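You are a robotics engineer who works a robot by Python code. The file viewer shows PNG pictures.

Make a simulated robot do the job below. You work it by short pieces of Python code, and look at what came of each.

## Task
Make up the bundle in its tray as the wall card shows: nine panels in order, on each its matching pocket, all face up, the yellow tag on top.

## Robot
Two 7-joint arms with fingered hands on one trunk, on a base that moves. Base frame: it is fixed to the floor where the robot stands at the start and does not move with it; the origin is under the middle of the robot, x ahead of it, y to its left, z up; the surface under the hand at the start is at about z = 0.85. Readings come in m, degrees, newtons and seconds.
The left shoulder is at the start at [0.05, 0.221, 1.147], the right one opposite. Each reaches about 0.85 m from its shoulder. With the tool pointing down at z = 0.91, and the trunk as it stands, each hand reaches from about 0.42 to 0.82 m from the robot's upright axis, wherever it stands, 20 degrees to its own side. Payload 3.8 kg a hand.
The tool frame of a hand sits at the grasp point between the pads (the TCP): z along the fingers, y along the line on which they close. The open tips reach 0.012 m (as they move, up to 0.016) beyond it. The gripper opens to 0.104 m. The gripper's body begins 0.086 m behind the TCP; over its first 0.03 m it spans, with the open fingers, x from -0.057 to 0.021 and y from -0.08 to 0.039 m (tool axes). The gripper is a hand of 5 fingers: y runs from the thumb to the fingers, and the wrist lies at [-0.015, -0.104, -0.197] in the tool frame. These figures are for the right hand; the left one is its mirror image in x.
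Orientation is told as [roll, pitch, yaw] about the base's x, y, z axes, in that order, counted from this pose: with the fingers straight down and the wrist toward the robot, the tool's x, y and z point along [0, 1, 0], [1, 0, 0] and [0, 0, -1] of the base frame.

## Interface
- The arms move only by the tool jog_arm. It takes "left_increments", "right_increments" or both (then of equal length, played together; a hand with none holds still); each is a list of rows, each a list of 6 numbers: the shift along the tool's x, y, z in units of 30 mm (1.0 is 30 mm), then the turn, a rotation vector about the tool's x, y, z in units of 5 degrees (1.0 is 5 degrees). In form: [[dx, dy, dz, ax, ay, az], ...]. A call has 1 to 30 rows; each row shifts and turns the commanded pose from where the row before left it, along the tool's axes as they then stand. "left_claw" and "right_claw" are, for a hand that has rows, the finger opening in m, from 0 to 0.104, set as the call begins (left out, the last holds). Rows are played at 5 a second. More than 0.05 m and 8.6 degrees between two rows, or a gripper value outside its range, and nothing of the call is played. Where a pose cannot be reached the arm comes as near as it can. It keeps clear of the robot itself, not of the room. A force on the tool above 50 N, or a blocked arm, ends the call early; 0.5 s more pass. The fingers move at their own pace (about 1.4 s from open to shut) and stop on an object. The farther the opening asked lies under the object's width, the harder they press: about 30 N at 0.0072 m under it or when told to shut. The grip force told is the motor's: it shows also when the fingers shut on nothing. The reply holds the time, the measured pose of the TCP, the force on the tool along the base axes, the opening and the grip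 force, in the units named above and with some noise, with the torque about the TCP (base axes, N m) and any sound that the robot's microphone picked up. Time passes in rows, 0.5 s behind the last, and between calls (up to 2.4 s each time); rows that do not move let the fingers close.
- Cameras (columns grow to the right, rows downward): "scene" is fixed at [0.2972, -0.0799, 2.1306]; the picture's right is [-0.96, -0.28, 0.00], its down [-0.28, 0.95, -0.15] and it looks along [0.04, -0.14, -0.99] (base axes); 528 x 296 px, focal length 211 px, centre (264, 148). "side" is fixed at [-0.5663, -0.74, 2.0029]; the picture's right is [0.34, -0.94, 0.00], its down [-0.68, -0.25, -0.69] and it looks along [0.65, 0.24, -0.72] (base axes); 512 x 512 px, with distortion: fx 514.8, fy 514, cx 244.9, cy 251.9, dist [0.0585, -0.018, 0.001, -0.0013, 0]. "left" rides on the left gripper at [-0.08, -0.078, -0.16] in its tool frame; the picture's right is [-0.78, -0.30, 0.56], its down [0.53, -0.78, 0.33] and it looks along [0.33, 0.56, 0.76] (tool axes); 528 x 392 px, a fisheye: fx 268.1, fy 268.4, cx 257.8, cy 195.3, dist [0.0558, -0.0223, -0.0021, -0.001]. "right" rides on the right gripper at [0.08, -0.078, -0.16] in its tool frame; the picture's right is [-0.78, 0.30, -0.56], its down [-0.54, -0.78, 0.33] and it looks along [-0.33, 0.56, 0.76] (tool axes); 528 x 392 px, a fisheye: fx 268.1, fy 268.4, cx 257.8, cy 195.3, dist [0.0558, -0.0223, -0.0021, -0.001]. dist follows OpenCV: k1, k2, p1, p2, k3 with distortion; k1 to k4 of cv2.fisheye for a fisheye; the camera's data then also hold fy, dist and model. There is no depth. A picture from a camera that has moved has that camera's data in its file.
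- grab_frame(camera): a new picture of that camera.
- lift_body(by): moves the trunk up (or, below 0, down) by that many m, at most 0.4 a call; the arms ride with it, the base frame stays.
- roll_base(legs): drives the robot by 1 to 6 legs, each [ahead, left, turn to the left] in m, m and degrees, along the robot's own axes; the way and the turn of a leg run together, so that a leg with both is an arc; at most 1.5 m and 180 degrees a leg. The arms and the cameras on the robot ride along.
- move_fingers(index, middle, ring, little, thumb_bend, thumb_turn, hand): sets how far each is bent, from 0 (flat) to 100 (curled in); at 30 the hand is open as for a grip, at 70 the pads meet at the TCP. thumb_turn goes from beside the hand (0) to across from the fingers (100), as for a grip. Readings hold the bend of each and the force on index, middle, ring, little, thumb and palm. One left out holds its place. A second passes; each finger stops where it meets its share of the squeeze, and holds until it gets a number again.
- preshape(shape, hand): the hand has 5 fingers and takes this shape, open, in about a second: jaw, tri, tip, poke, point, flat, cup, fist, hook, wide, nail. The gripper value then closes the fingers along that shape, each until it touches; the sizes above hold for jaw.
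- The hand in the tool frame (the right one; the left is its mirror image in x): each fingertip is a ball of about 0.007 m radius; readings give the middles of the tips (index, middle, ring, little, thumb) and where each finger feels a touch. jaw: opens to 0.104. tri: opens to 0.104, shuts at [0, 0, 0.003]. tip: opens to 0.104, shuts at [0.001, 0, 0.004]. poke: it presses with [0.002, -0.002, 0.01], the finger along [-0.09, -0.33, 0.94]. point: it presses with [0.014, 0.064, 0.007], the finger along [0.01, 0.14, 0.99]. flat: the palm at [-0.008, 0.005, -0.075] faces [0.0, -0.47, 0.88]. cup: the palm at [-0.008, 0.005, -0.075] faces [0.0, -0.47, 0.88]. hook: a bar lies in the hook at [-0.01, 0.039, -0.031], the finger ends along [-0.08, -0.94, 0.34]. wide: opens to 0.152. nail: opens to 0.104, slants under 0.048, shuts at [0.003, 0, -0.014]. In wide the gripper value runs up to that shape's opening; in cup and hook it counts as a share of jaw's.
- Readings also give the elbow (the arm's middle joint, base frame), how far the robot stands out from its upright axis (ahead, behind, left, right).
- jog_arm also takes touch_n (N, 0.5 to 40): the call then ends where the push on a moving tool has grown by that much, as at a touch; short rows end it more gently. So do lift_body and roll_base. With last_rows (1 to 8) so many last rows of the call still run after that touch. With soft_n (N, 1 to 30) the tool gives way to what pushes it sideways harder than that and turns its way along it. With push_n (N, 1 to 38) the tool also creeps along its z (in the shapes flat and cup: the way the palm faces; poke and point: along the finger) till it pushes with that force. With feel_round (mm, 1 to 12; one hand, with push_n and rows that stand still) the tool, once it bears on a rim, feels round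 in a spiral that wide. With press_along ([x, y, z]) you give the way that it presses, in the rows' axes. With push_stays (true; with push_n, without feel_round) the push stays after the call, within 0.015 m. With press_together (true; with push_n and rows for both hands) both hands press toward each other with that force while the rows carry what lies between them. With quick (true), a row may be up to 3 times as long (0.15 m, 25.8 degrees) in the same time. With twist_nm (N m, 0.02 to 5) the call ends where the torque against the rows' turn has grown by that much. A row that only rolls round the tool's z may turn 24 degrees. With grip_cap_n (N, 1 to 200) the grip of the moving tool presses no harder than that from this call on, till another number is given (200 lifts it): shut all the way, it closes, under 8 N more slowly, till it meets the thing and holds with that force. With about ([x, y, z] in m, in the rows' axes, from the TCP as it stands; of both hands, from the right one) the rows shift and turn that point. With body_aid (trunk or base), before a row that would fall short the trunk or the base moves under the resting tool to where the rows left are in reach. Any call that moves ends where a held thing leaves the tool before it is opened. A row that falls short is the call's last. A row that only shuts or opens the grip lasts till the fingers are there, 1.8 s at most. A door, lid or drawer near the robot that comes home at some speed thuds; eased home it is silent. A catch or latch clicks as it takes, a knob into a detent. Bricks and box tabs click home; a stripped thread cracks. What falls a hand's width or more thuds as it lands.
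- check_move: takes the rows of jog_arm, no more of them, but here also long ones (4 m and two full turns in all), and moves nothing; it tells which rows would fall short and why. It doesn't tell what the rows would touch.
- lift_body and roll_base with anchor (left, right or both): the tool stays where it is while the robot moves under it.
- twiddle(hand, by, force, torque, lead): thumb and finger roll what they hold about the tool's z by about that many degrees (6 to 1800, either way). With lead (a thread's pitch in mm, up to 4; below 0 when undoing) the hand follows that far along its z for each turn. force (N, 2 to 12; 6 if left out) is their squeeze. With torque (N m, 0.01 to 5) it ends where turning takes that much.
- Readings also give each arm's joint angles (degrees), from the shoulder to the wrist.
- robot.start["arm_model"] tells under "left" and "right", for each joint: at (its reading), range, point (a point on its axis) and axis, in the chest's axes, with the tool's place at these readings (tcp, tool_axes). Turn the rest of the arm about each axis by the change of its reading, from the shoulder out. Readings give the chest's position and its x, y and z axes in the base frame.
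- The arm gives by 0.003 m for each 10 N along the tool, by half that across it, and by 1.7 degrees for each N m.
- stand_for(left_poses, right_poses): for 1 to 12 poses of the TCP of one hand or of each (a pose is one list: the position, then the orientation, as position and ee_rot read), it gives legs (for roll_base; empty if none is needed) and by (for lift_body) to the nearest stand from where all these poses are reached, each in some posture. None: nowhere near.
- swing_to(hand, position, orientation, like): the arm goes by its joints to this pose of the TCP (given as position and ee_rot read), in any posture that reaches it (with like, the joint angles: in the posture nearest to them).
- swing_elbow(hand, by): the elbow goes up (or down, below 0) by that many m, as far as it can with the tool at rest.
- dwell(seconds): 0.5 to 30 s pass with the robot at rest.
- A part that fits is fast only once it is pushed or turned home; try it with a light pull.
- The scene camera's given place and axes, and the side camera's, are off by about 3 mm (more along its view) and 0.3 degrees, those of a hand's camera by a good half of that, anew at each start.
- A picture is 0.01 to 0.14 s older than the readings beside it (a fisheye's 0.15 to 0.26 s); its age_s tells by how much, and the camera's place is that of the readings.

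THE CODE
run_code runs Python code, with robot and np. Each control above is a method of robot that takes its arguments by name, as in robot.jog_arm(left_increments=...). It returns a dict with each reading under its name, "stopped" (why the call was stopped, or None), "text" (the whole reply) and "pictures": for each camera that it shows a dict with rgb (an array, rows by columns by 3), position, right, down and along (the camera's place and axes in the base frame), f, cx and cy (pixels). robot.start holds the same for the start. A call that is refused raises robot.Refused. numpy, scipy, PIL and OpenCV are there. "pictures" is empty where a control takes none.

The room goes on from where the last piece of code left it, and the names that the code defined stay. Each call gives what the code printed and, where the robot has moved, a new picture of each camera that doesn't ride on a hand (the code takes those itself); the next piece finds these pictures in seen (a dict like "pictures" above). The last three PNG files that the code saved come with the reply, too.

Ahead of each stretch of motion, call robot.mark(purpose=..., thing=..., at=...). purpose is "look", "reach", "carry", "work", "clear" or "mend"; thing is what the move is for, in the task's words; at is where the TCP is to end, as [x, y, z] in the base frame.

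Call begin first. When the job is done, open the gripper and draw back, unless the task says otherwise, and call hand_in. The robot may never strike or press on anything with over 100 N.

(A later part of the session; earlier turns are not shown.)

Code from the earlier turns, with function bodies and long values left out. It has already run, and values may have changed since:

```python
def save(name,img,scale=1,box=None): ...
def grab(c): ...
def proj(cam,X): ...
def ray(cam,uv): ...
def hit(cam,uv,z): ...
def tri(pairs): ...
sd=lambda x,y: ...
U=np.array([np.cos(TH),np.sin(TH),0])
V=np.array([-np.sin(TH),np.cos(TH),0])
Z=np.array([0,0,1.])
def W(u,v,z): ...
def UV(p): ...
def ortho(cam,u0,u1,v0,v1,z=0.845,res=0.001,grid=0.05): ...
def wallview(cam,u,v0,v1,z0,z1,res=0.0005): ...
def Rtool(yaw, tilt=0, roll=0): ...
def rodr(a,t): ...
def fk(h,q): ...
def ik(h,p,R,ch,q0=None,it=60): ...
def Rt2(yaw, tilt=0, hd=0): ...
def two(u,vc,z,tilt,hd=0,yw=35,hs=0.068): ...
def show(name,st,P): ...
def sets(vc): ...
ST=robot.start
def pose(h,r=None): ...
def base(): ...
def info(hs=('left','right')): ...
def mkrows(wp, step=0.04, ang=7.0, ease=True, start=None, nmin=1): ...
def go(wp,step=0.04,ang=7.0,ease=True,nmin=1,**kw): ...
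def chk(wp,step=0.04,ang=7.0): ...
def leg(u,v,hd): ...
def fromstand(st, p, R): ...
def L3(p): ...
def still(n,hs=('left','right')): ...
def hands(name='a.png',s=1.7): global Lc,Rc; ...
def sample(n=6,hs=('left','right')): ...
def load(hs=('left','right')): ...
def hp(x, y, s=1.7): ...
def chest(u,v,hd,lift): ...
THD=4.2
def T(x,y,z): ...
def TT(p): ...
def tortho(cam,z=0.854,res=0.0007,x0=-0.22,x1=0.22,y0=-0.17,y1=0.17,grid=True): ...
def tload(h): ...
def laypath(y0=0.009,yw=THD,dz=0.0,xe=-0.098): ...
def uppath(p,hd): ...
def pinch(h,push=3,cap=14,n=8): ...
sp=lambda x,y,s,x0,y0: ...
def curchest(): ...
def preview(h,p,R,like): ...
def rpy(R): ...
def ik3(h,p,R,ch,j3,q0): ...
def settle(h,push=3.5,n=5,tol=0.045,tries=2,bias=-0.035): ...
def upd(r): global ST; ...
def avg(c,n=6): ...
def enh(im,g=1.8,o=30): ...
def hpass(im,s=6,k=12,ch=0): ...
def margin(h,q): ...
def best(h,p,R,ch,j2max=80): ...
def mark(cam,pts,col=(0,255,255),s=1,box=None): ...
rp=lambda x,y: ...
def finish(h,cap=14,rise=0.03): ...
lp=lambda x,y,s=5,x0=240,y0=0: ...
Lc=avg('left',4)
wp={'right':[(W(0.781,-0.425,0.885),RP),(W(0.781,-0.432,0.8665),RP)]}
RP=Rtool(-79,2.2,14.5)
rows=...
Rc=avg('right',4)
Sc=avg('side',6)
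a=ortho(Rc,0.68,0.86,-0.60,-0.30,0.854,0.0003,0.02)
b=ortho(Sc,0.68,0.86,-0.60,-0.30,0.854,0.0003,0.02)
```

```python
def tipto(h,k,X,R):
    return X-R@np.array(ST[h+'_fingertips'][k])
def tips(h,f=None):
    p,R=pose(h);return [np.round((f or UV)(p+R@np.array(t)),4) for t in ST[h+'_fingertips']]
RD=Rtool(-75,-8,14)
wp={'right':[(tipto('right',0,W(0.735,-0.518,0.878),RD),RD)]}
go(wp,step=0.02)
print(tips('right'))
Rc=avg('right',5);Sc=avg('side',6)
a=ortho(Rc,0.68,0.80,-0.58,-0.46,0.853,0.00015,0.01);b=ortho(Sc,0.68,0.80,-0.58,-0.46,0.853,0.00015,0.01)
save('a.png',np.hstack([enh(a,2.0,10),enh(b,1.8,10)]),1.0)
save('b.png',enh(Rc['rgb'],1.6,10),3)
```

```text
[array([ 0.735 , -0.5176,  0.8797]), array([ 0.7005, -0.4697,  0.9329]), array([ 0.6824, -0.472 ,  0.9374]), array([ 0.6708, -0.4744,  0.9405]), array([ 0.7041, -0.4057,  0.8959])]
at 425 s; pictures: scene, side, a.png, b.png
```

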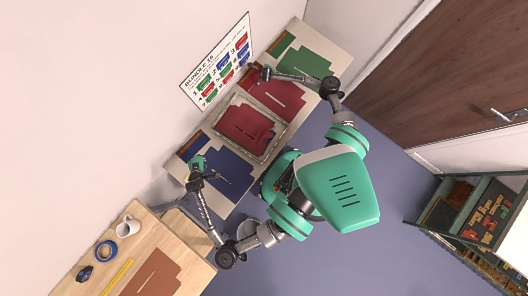

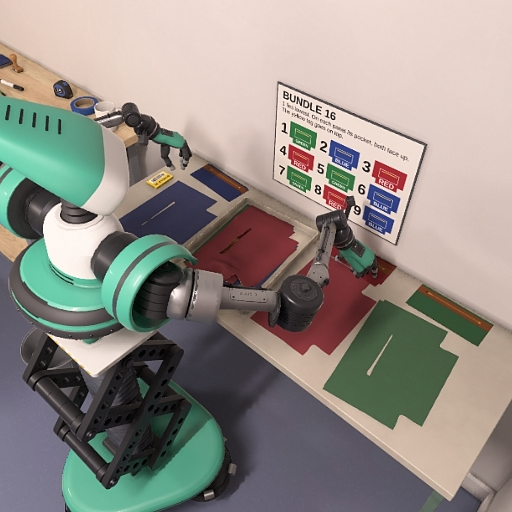

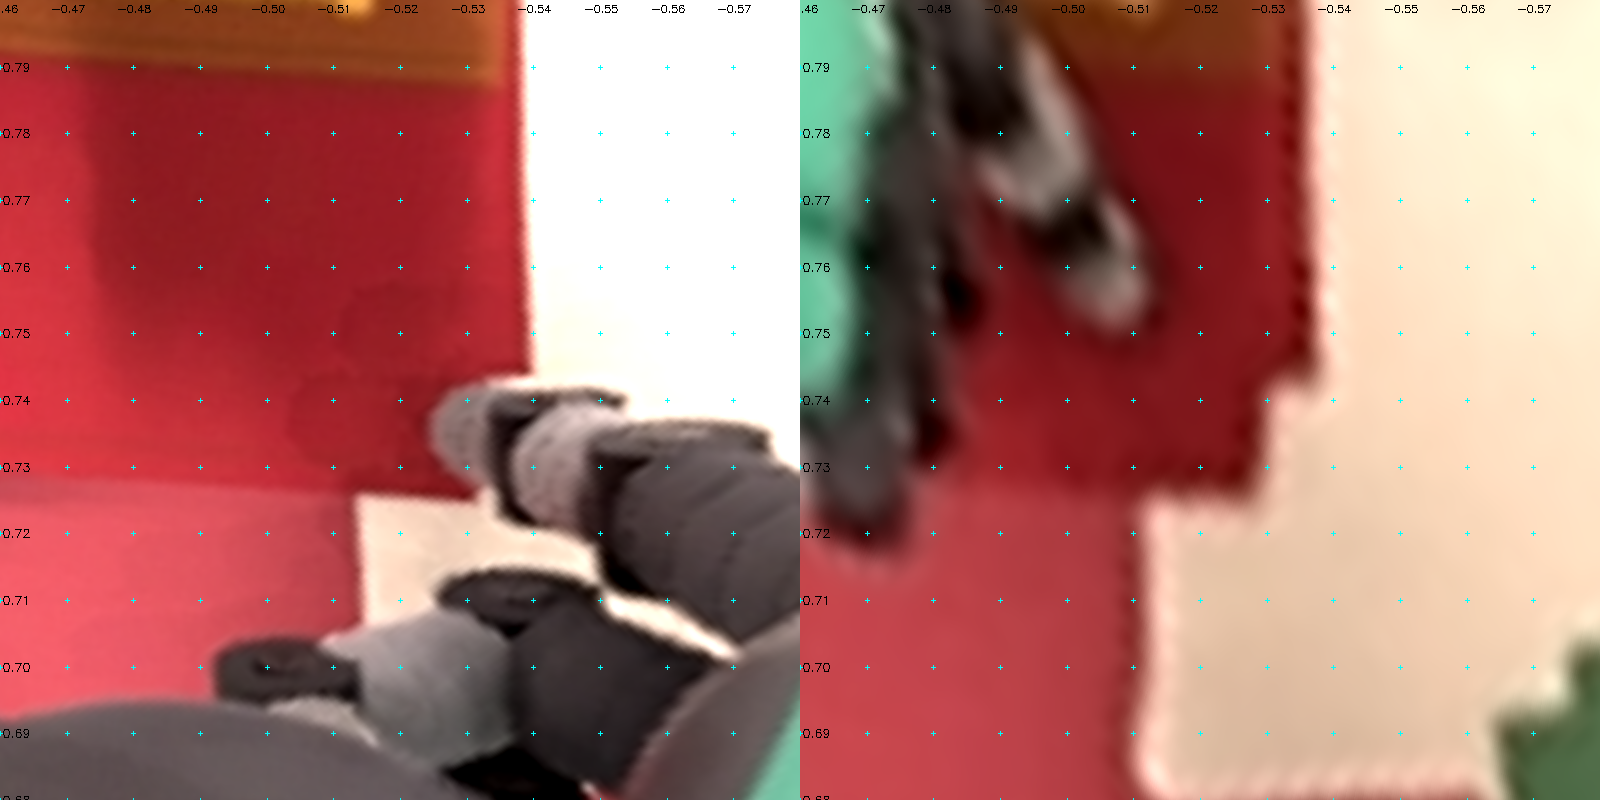

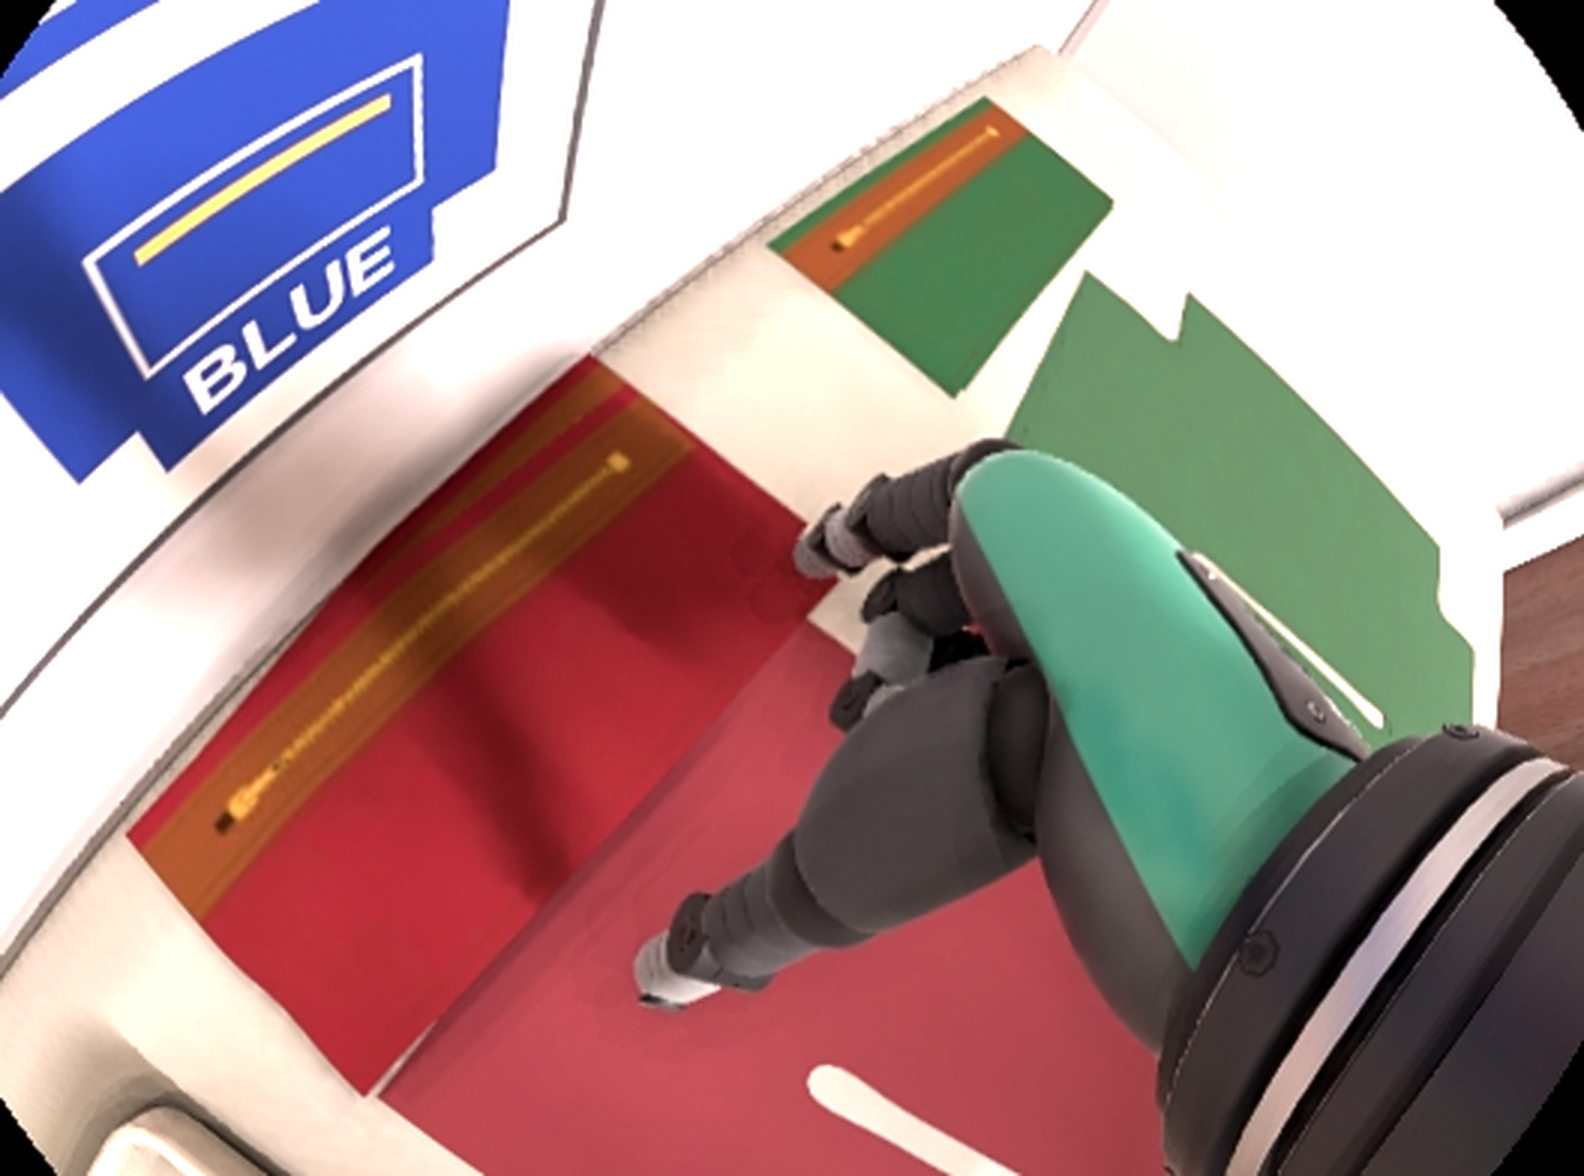

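```python
robot.mark(purpose='work',thing='top red pocket, slide it off the lower one',at=list(map(float,tipto('right',0,W(0.734,-0.607,0.859),RD))))
go({'right':[(tipto('right',0,W(0.734,-0.5215,0.861),RD),RD)]},step=0.008)
upd(robot.jog_arm(**still(5,['right']),push_n=1.6))
print(tips('right')[0],tload('right'),ST.get('right_mean force'),ST['right_finger forces'])
p,R=pose('right')
upd(robot.jog_arm(**mkrows({'right':[(p-0.086*V,R)]},step=0.01),push_n=1.6))
print(tips('right')[0],tload('right'),ST['right_finger forces'])
Rc=avg('right',4);Sc=avg('side',6)
a=ortho(Rc,0.68,0.86,-0.68,-0.30,0.854,0.0003,0.02);b=ortho(Sc,0.68,0.86,-0.68,-0.30,0.854,0.0003,0.02)
save('a.png',np.vstack([enh(a,2.2,10),enh(b,2,10)]),1.0)
```

```text
[ 0.7326 -0.5211  0.8574] (np.float64(-0.09286695204810479), np.float64(-0.025629876150361452)) [0.05, 0.05, -0.13] [0.0, 0.0, 0.0, 0.0, 0.0, 0.0]
[ 0.7348 -0.599   0.8584] (np.float64(3.9643608320563963), np.float64(-0.19624120573914525)) [0.1, 0.0, 0.1, 0.1, 0.1, 0.1]
at 433 s; pictures: scene, side, a.png
```

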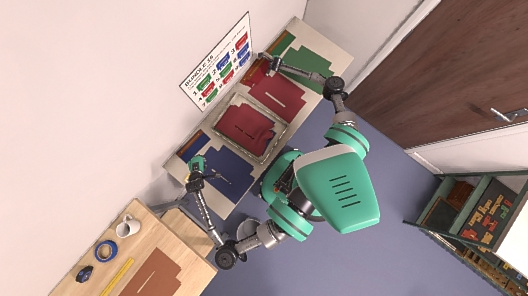

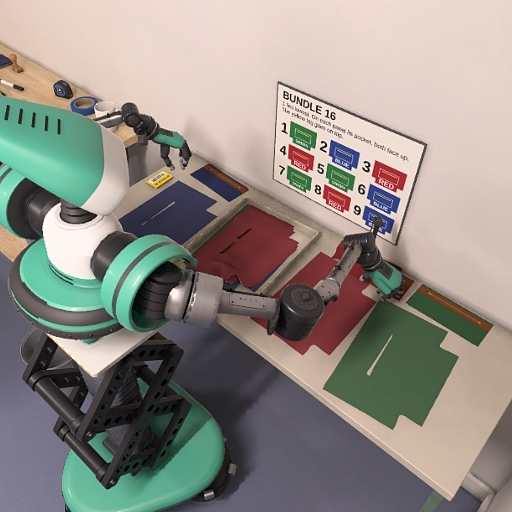

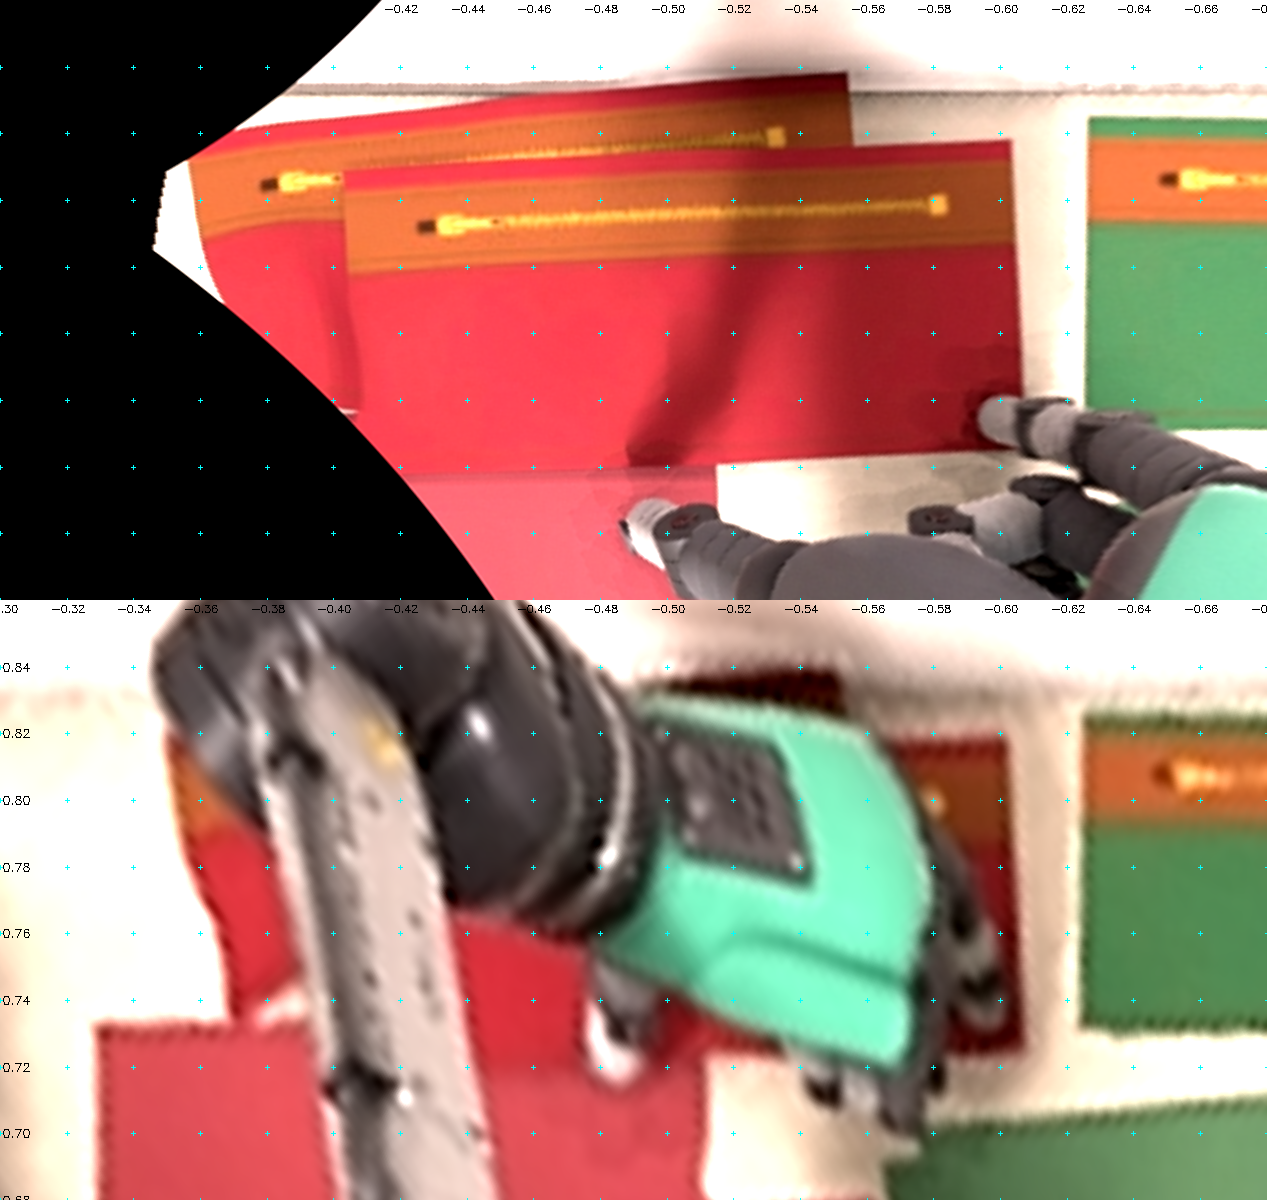

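```python
robot.mark(purpose='work',thing='top red pocket, slide it off the lower one',at=list(map(float,tipto('right',0,W(0.675,-0.455,0.86),RD))))
go({'right':[(tipto('right',0,W(0.733,-0.595,0.875),RD),RD),(tipto('right',0,W(0.728,-0.47,0.878),RD),RD),(tipto('right',0,W(0.727,-0.455,0.8595),RD),RD)]},step=0.025)
upd(robot.jog_arm(**still(4,['right']),push_n=1.8))
print(tips('right')[0],tload('right'),ST.get('right_mean force'))
p,R=pose('right')
upd(robot.jog_arm(**mkrows({'right':[(p-0.053*U,R)]},step=0.01),push_n=1.8))
print(tips('right')[0],tload('right'))
Rc=avg('right',4);Sc=avg('side',6)
a=ortho(Rc,0.63,0.86,-0.68,-0.30,0.854,0.00035,0.02);b=ortho(Sc,0.63,0.86,-0.68,-0.30,0.854,0.00035,0.02)
save('a.png',np.vstack([enh(a,2.2,10),enh(b,2,10)]),1.0)
```

```text
[ 0.7258 -0.4642  0.8583] (np.float64(2.7903272859586052), np.float64(-0.1588340712941252)) [-0.18, -0.12, 1.85]
[ 0.6745 -0.4566  0.8591] (np.float64(6.362818548669101), np.float64(-0.3123658035025616))
at 440 s; pictures: scene, side, a.png
```

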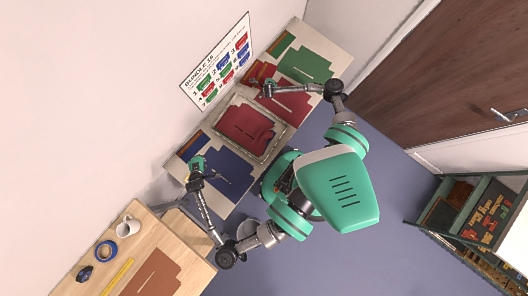

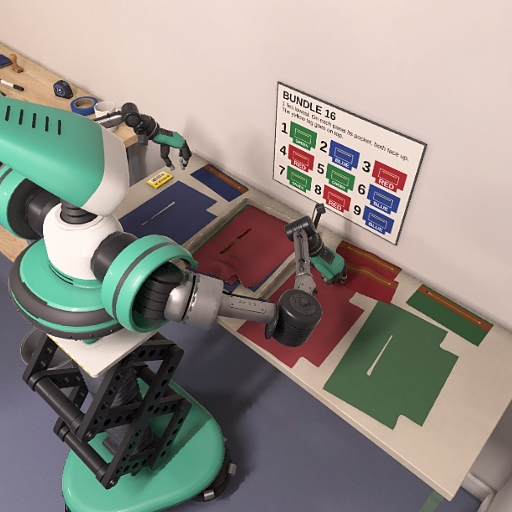

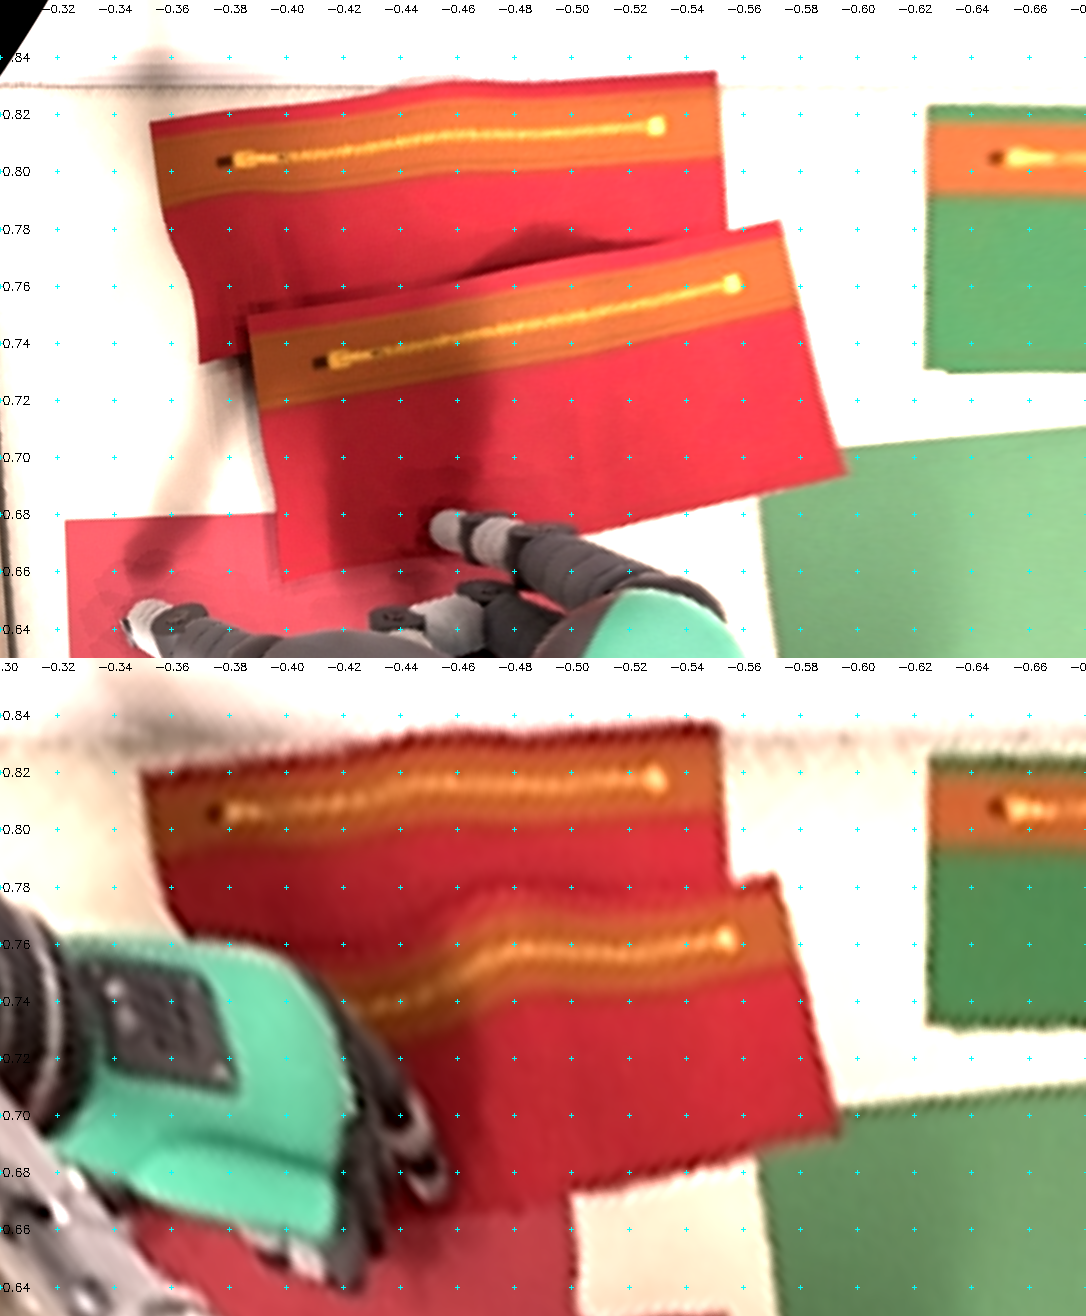

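```python
RP=Rtool(-79.5,0.5,0)
robot.mark(purpose='reach',thing='red pocket for panel 4',at=list(map(float,W(0.716,-0.463,0.862))))
wp={'right':[(pose('right')[0]+0.025*Z,RD),(W(0.712,-0.458,0.90),RP)]}
r=chk(wp,0.025)
go(wp,step=0.025)
upd(robot.preshape(shape='jaw',hand='right'))
go({'right':[(W(0.716,-0.463,0.864),RP)]},step=0.012,right_claw=0.088,grip_cap_n=14)
settle('right',push=3.0,n=5,tol=0.05,tries=1,bias=-0.02)
print(ST.get('right_mean force'))
upd(robot.jog_arm(**still(4,['right']),right_claw=0.055))
info(['right']);print(tload('right'),ST.get('right_mean force'))
Rc=avg('right',3);Sc=avg('side',3)
save('a.png',enh(Rc['rgb'],1.5,0),2.5);save('b.png',enh(Sc['rgb'],1.5,10),8,(300,210,430,330))
```

```text
every row is in reach
right fingertips at the last pose, as now bent (base frame): [[0.477, -0.74, 0.891], [0.479, -0.687, 0.942], [0.464, -0.681, 0.95], [0.453, -0.677, 0.956], [0.499, -0.635, 0.893]]
  settle F 4.1 tx -0.114 z 0.8623 w 0.0871 g 0.0 [0.0, -0.7, -102.0]
  settle F 2.7 tx -0.100 z 0.8624 w 0.0881 g 0.1 [-0.1, -0.8, -102.0]
[-0.48, 0.05, 3.43]
t 448.0 base [ 0.092 -0.113  0.5  ] chest [0.0371, -0.1342, 1.2136] [0.9266, -0.3679, -0.0782]
right uvz [ 0.7147 -0.461   0.8609] rot [  0.1  -0.8 -79.8] F [0.3, -1.0, 1.7] w 0.0412 g 5.9 ff [0.0, 0.0, 0.1, 0.0, 0.0, 0.1] q [ 72  32 -76  56  36 -91 106] el [ 0.37 -0.46  1.12]
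(np.float64(1.6861704874544234), np.float64(-0.01956302354889633)) [0.09, 0.07, 2.93]
at 449 s; pictures: scene, side, a.png, b.png
```

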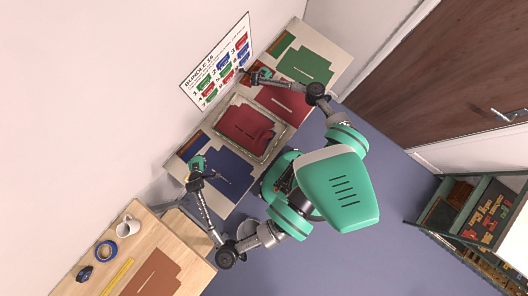

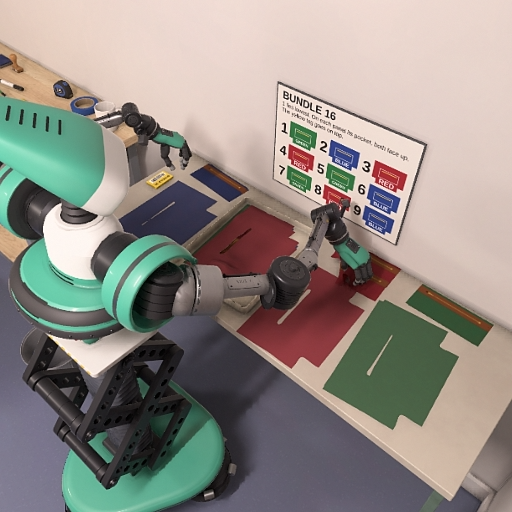

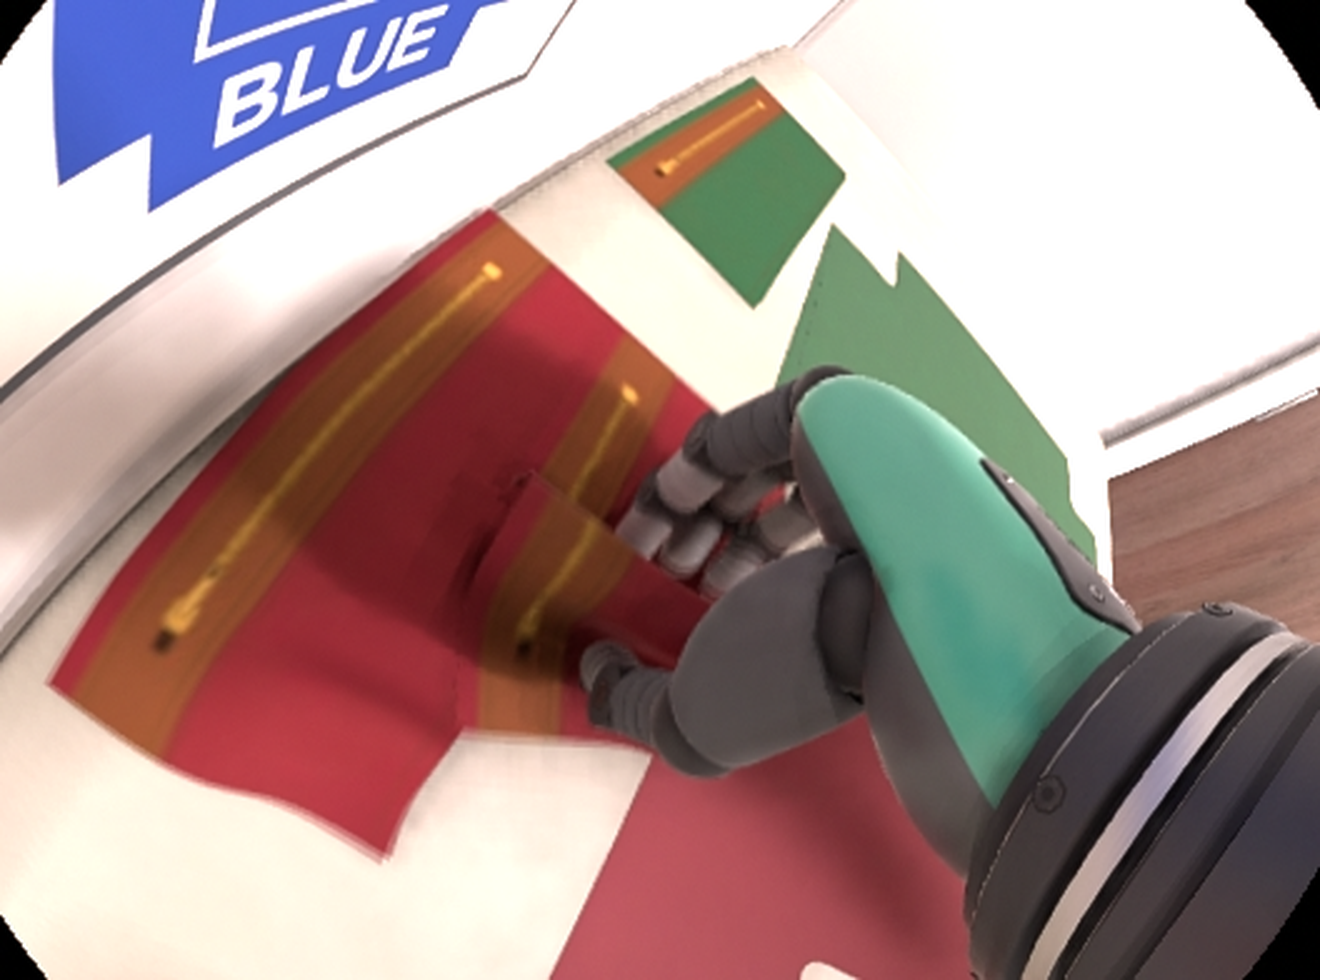

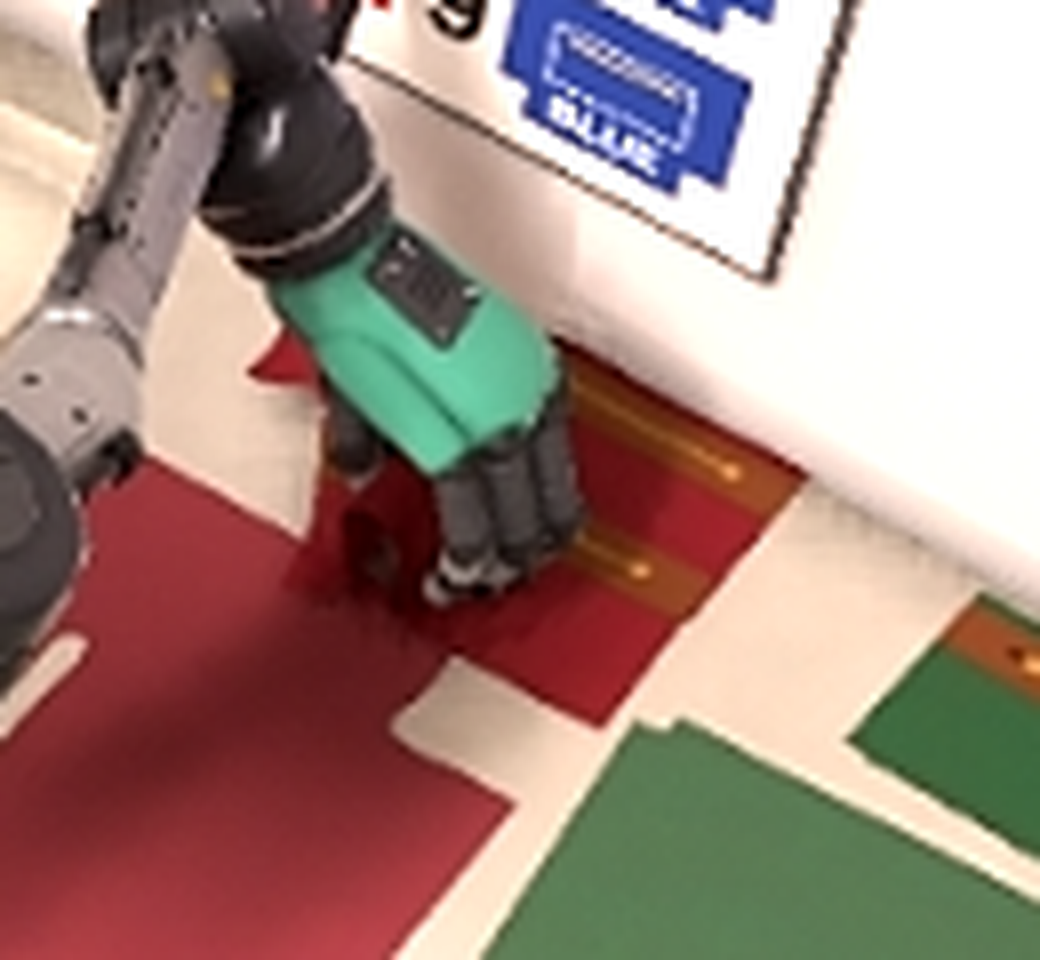

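```python
finish('right',cap=9,rise=0.02)
robot.mark(purpose='carry',thing='red pocket for panel 4',at=list(map(float,T(0.026,0.01,0.872))))
wp={'right':[(W(0.712,-0.47,0.92),Rtool(-78,4,0)),(W(0.70,-0.44,0.985),Rtool(-62,8,0)),(W(0.68,-0.29,1.0),Rtool(-25,12,0)),(T(0.085,0.01,0.985),Rtool(THD,14,0))]}
r=chk(wp,0.035)
if 'every row is in reach' in r['text']: go(wp,step=0.035)
info(['right'])
Sc=avg('side',3);save('b.png',enh(Sc['rgb'],1.5,10),7,(180,150,320,290))
hands('a.png')
save('c.png',enh(Lc['rgb'],1.7,10),5,(280,0,528,160))
```

```text
w 0.0116 8.8 [0.594 0.006]
every row is in reach
right fingertips at the last pose, as now bent (base frame): [[0.571, -0.379, 0.985], [0.567, -0.395, 0.986], [0.559, -0.409, 0.988], [0.553, -0.424, 1.0], [0.555, -0.379, 0.985]]
t 454.4 base [ 0.092 -0.113  0.5  ] chest [0.0371, -0.1342, 1.2134] [0.9266, -0.3679, -0.0784]
right uvz [ 0.6631 -0.1418  0.9862] rot [  0.3 -13.9   4.2] F [-0.1, 0.1, 0.1] w 0.0026 g 9.2 ff [0.0, 0.0, 0.0, 0.0, 0.1, 0.0] q [ 79  34 -82 105  29 -73  73] el [ 0.38 -0.47  1.14]
at 454 s; pictures: scene, side, b.png, a.png, c.png
```

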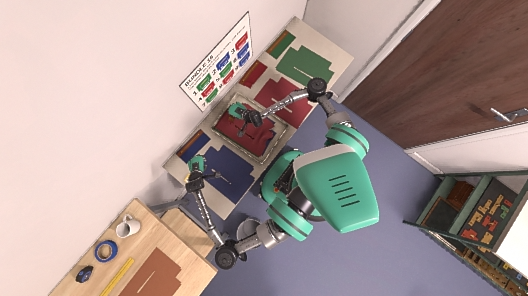

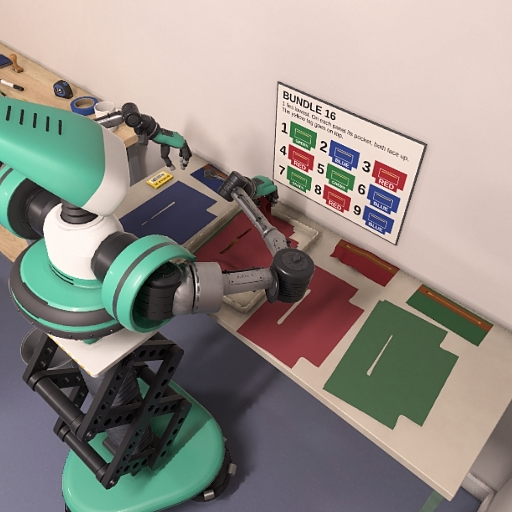

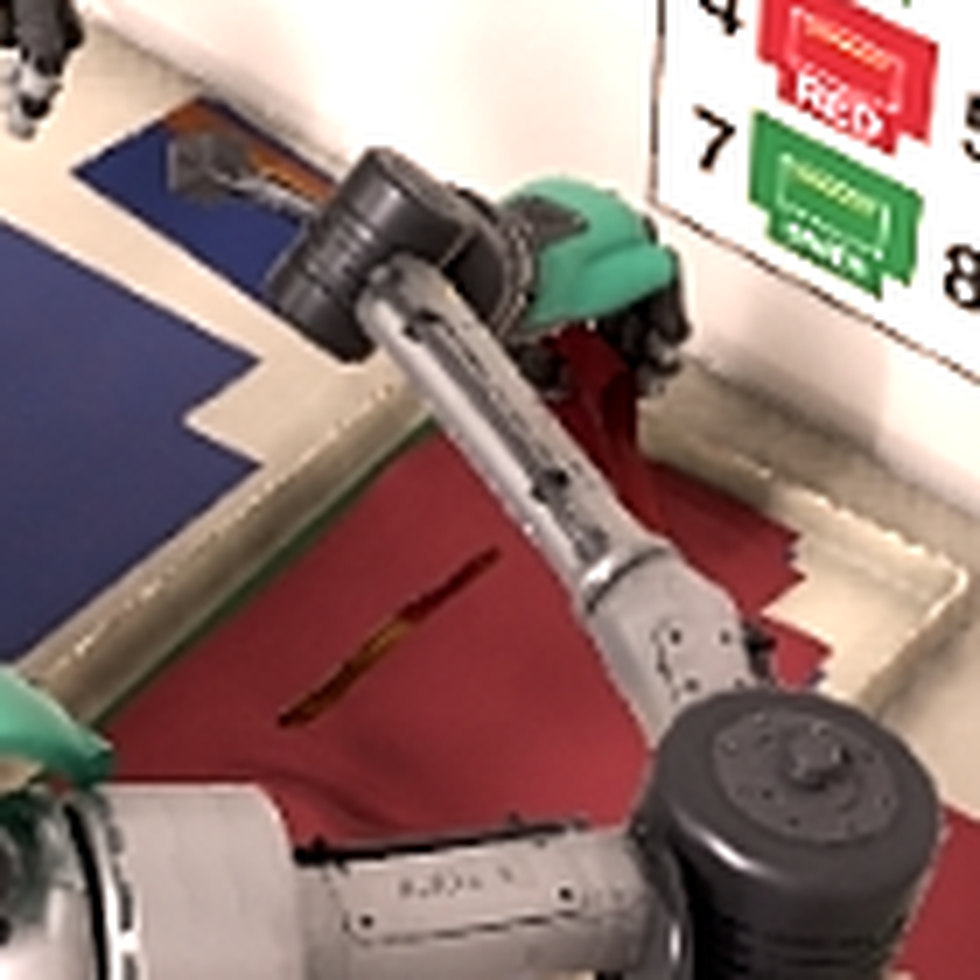

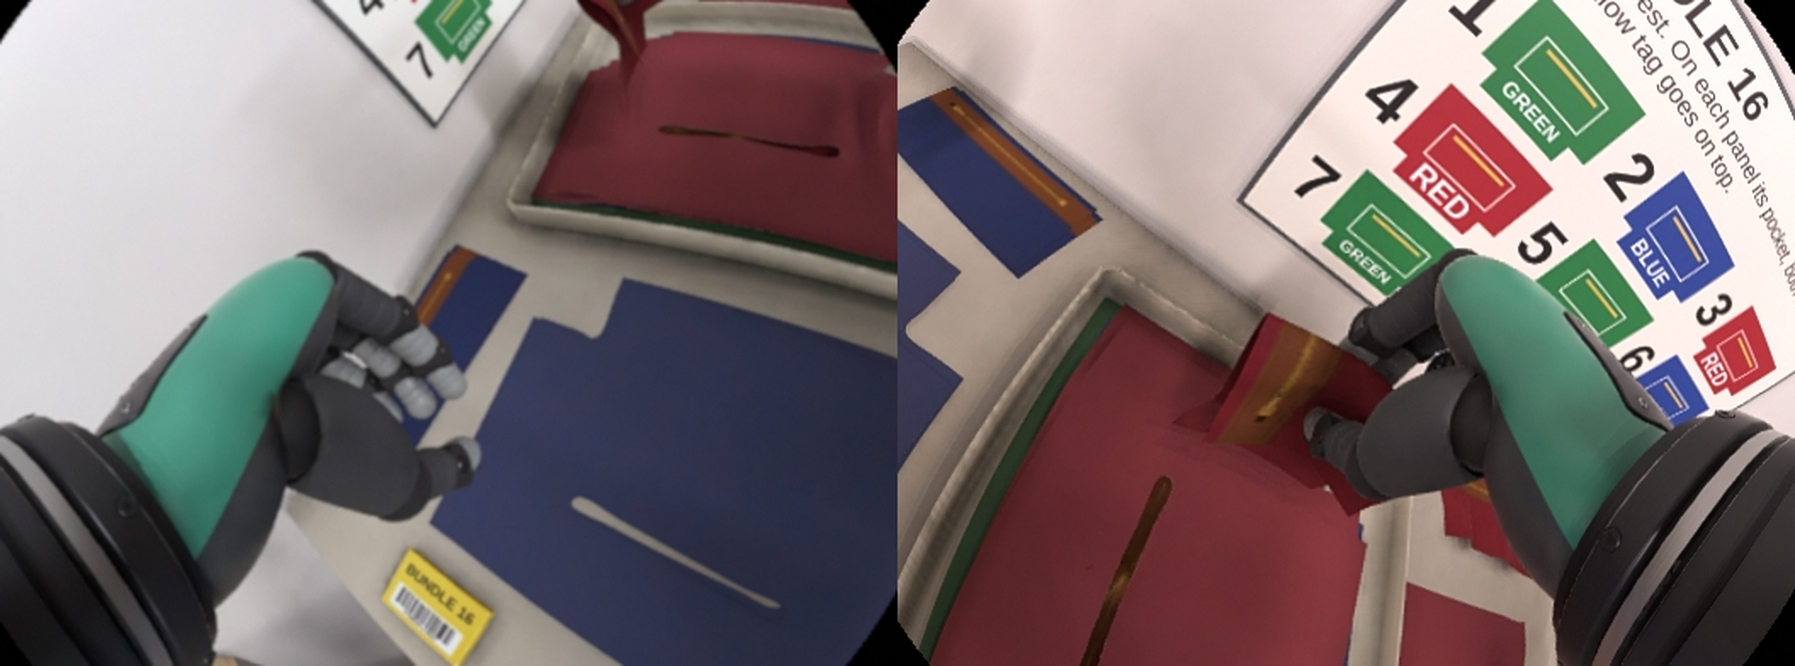

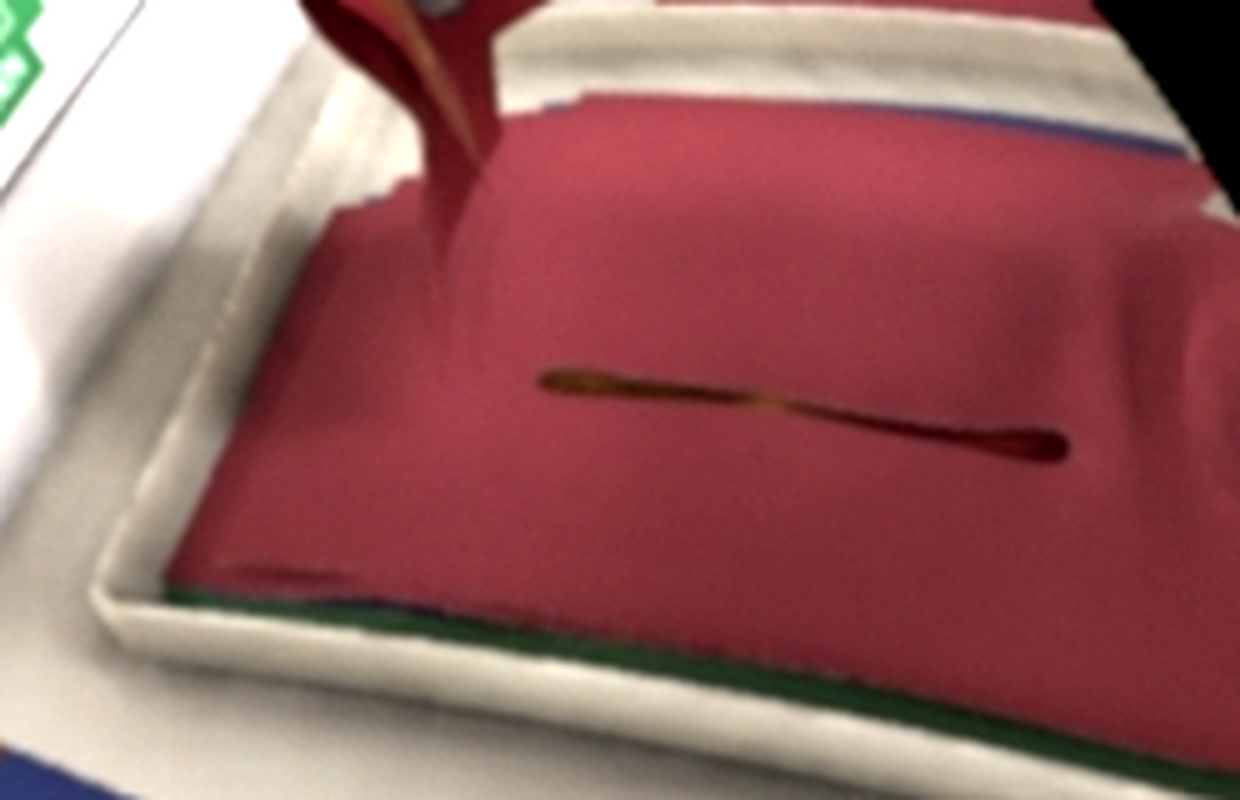

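```python
info(['left','right'])
hands('h.png')
Sc=grab('side')
save('s.png',Sc['rgb'],2)
import inspect
```

```text
t 454.4 base [ 0.092 -0.113  0.5  ] chest [0.0371, -0.1342, 1.2134] [0.9266, -0.3679, -0.0784]
left uvz [0.61   0.1641 0.9989] rot [ -0.4  -2.8 -34.5] F [-0.5, -0.5, 0.0] w 0.0158 g 0.1 ff [0.0, 0.0, 0.0, 0.0, 0.1, 0.1] q [ 56  70 -49 106  83 -58  -5] el [0.23 0.38 1.15]
right uvz [ 0.6631 -0.1418  0.9862] rot [  0.3 -13.9   4.2] F [-0.1, 0.1, 0.1] w 0.0026 g 9.2 ff [0.0, 0.0, 0.0, 0.0, 0.1, 0.0] q [ 79  34 -82 105  29 -73  73] el [ 0.38 -0.47  1.14]
at 454 s; pictures: h.png, s.png
```

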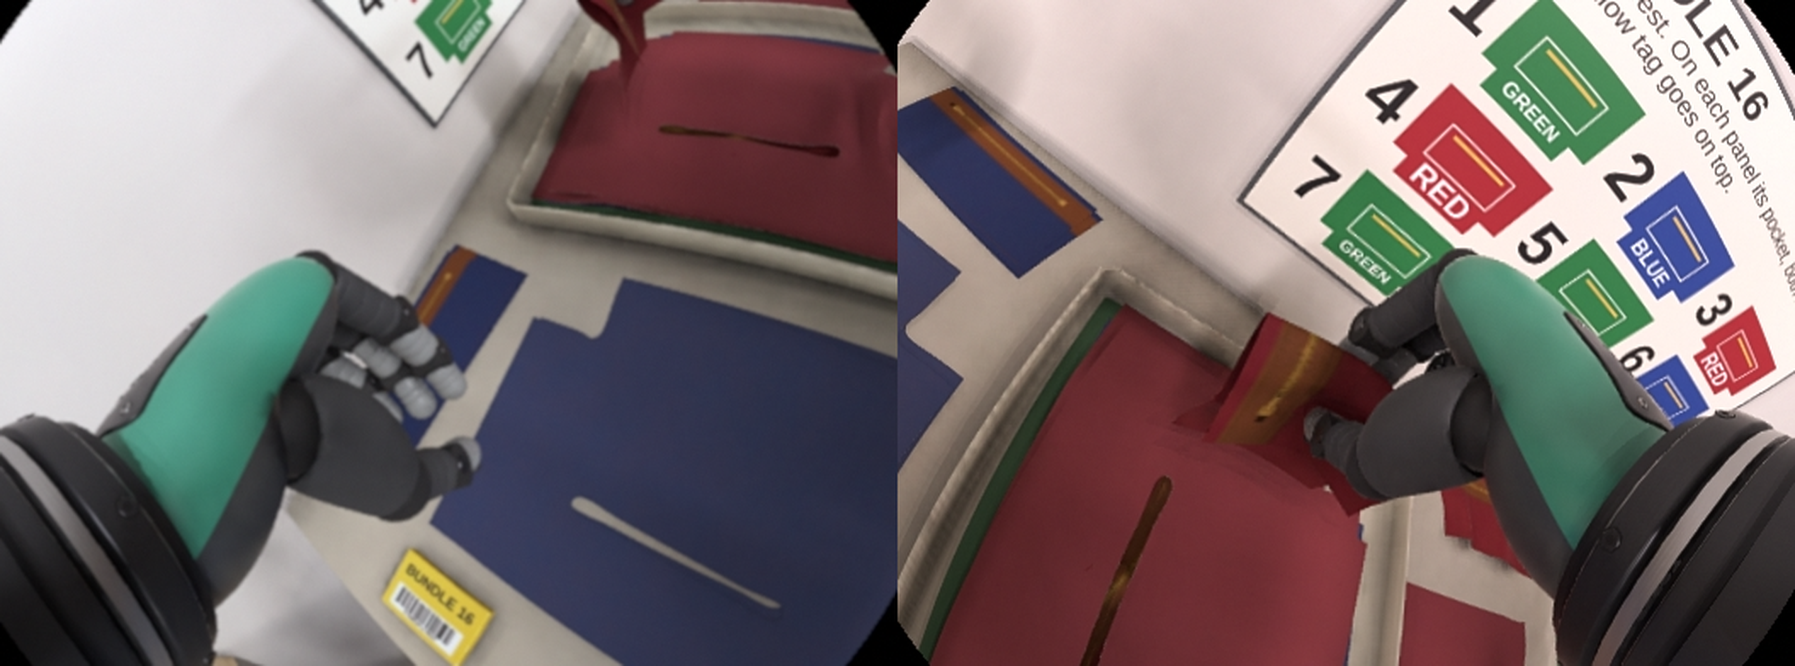

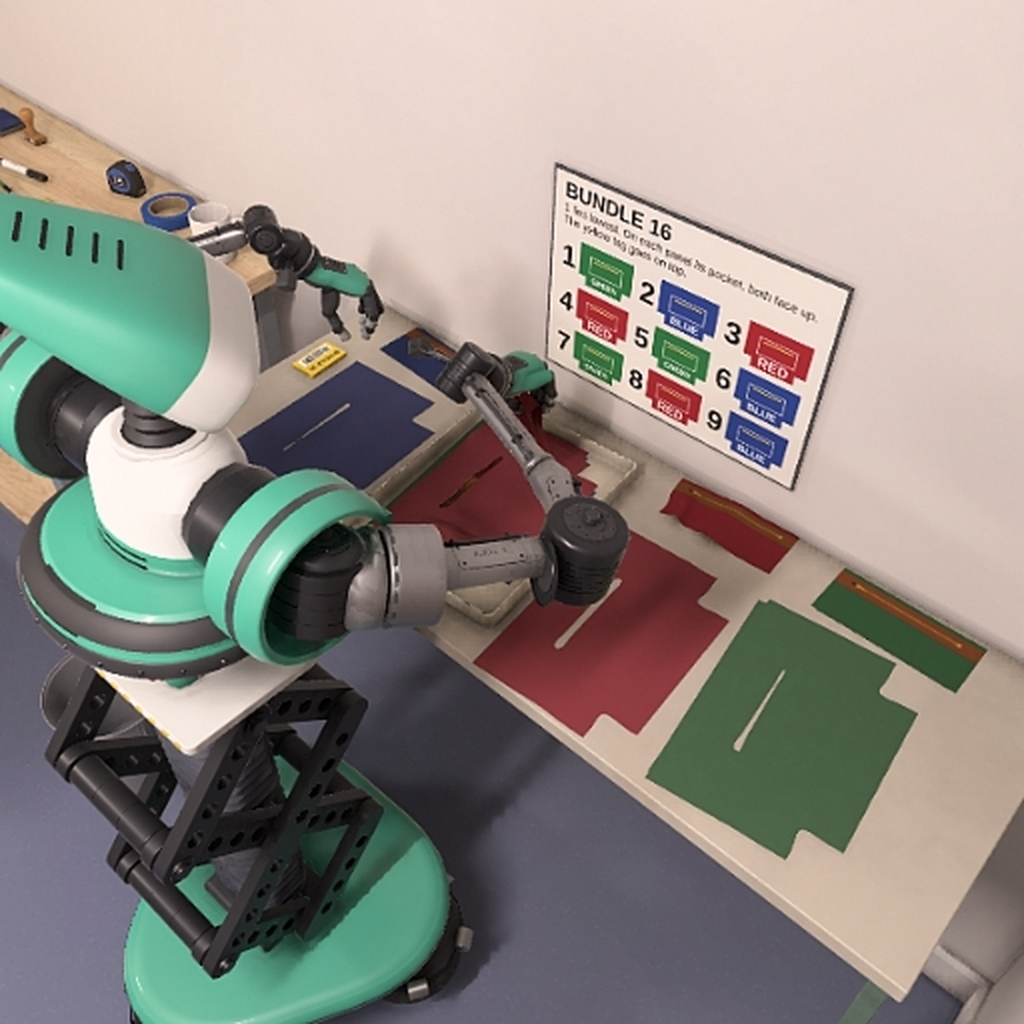

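```python
print(TT(pose('right')[0]))
robot.mark(purpose='carry',thing='red pocket onto panel 4',at=[float(x) for x in T(0.026,0.01,0.872)])
wp={'right':[(T(0.088,0.01,0.958),Rtool(THD,12)),(T(0.07,0.01,0.935),Rtool(THD,8))]}
print(chk(wp,0.02)['text'][:200])
r=go(wp,step=0.018)
info(['right'])
hands('h.png')
save('l.png',Lc['rgb'],5,(240,0,528,160))
```

```text
[0.08401076 0.00911627 0.9862    ]
every row is in reach
right fingertips at the last pose, as now bent (base frame): [[0.557, -0.372, 0.932], [0.55, -0.389, 0.934], [0.541, -0.403, 0.934], [0.536, -0.418, 0.947], [0.542, -0.375, 0.933]]
every row is in reach
right fingertips at the last pose, as now bent (base frame): [[0.557, -0.372, 0.932], [0.55, -0.389, 0.934], [0.541, -0.403, 0.934], [0.536, -0.418, 0.947], [0.542, -0.375, 0.933
t 455.9 base [ 0.092 -0.113  0.5  ] chest [0.037, -0.1343, 1.214] [0.9266, -0.3678, -0.0779]
right uvz [ 0.6478 -0.1422  0.936 ] rot [-0.3 -8.   4.4] F [-0.3, -0.7, -0.3] w 0.0026 g 9.3 ff [0.0, 0.1, 0.0, 0.0, 0.0, 0.0] q [ 76  33 -84 102  31 -72  72] el [ 0.38 -0.46  1.13]
at 456 s; pictures: scene, side, h.png, l.png
```

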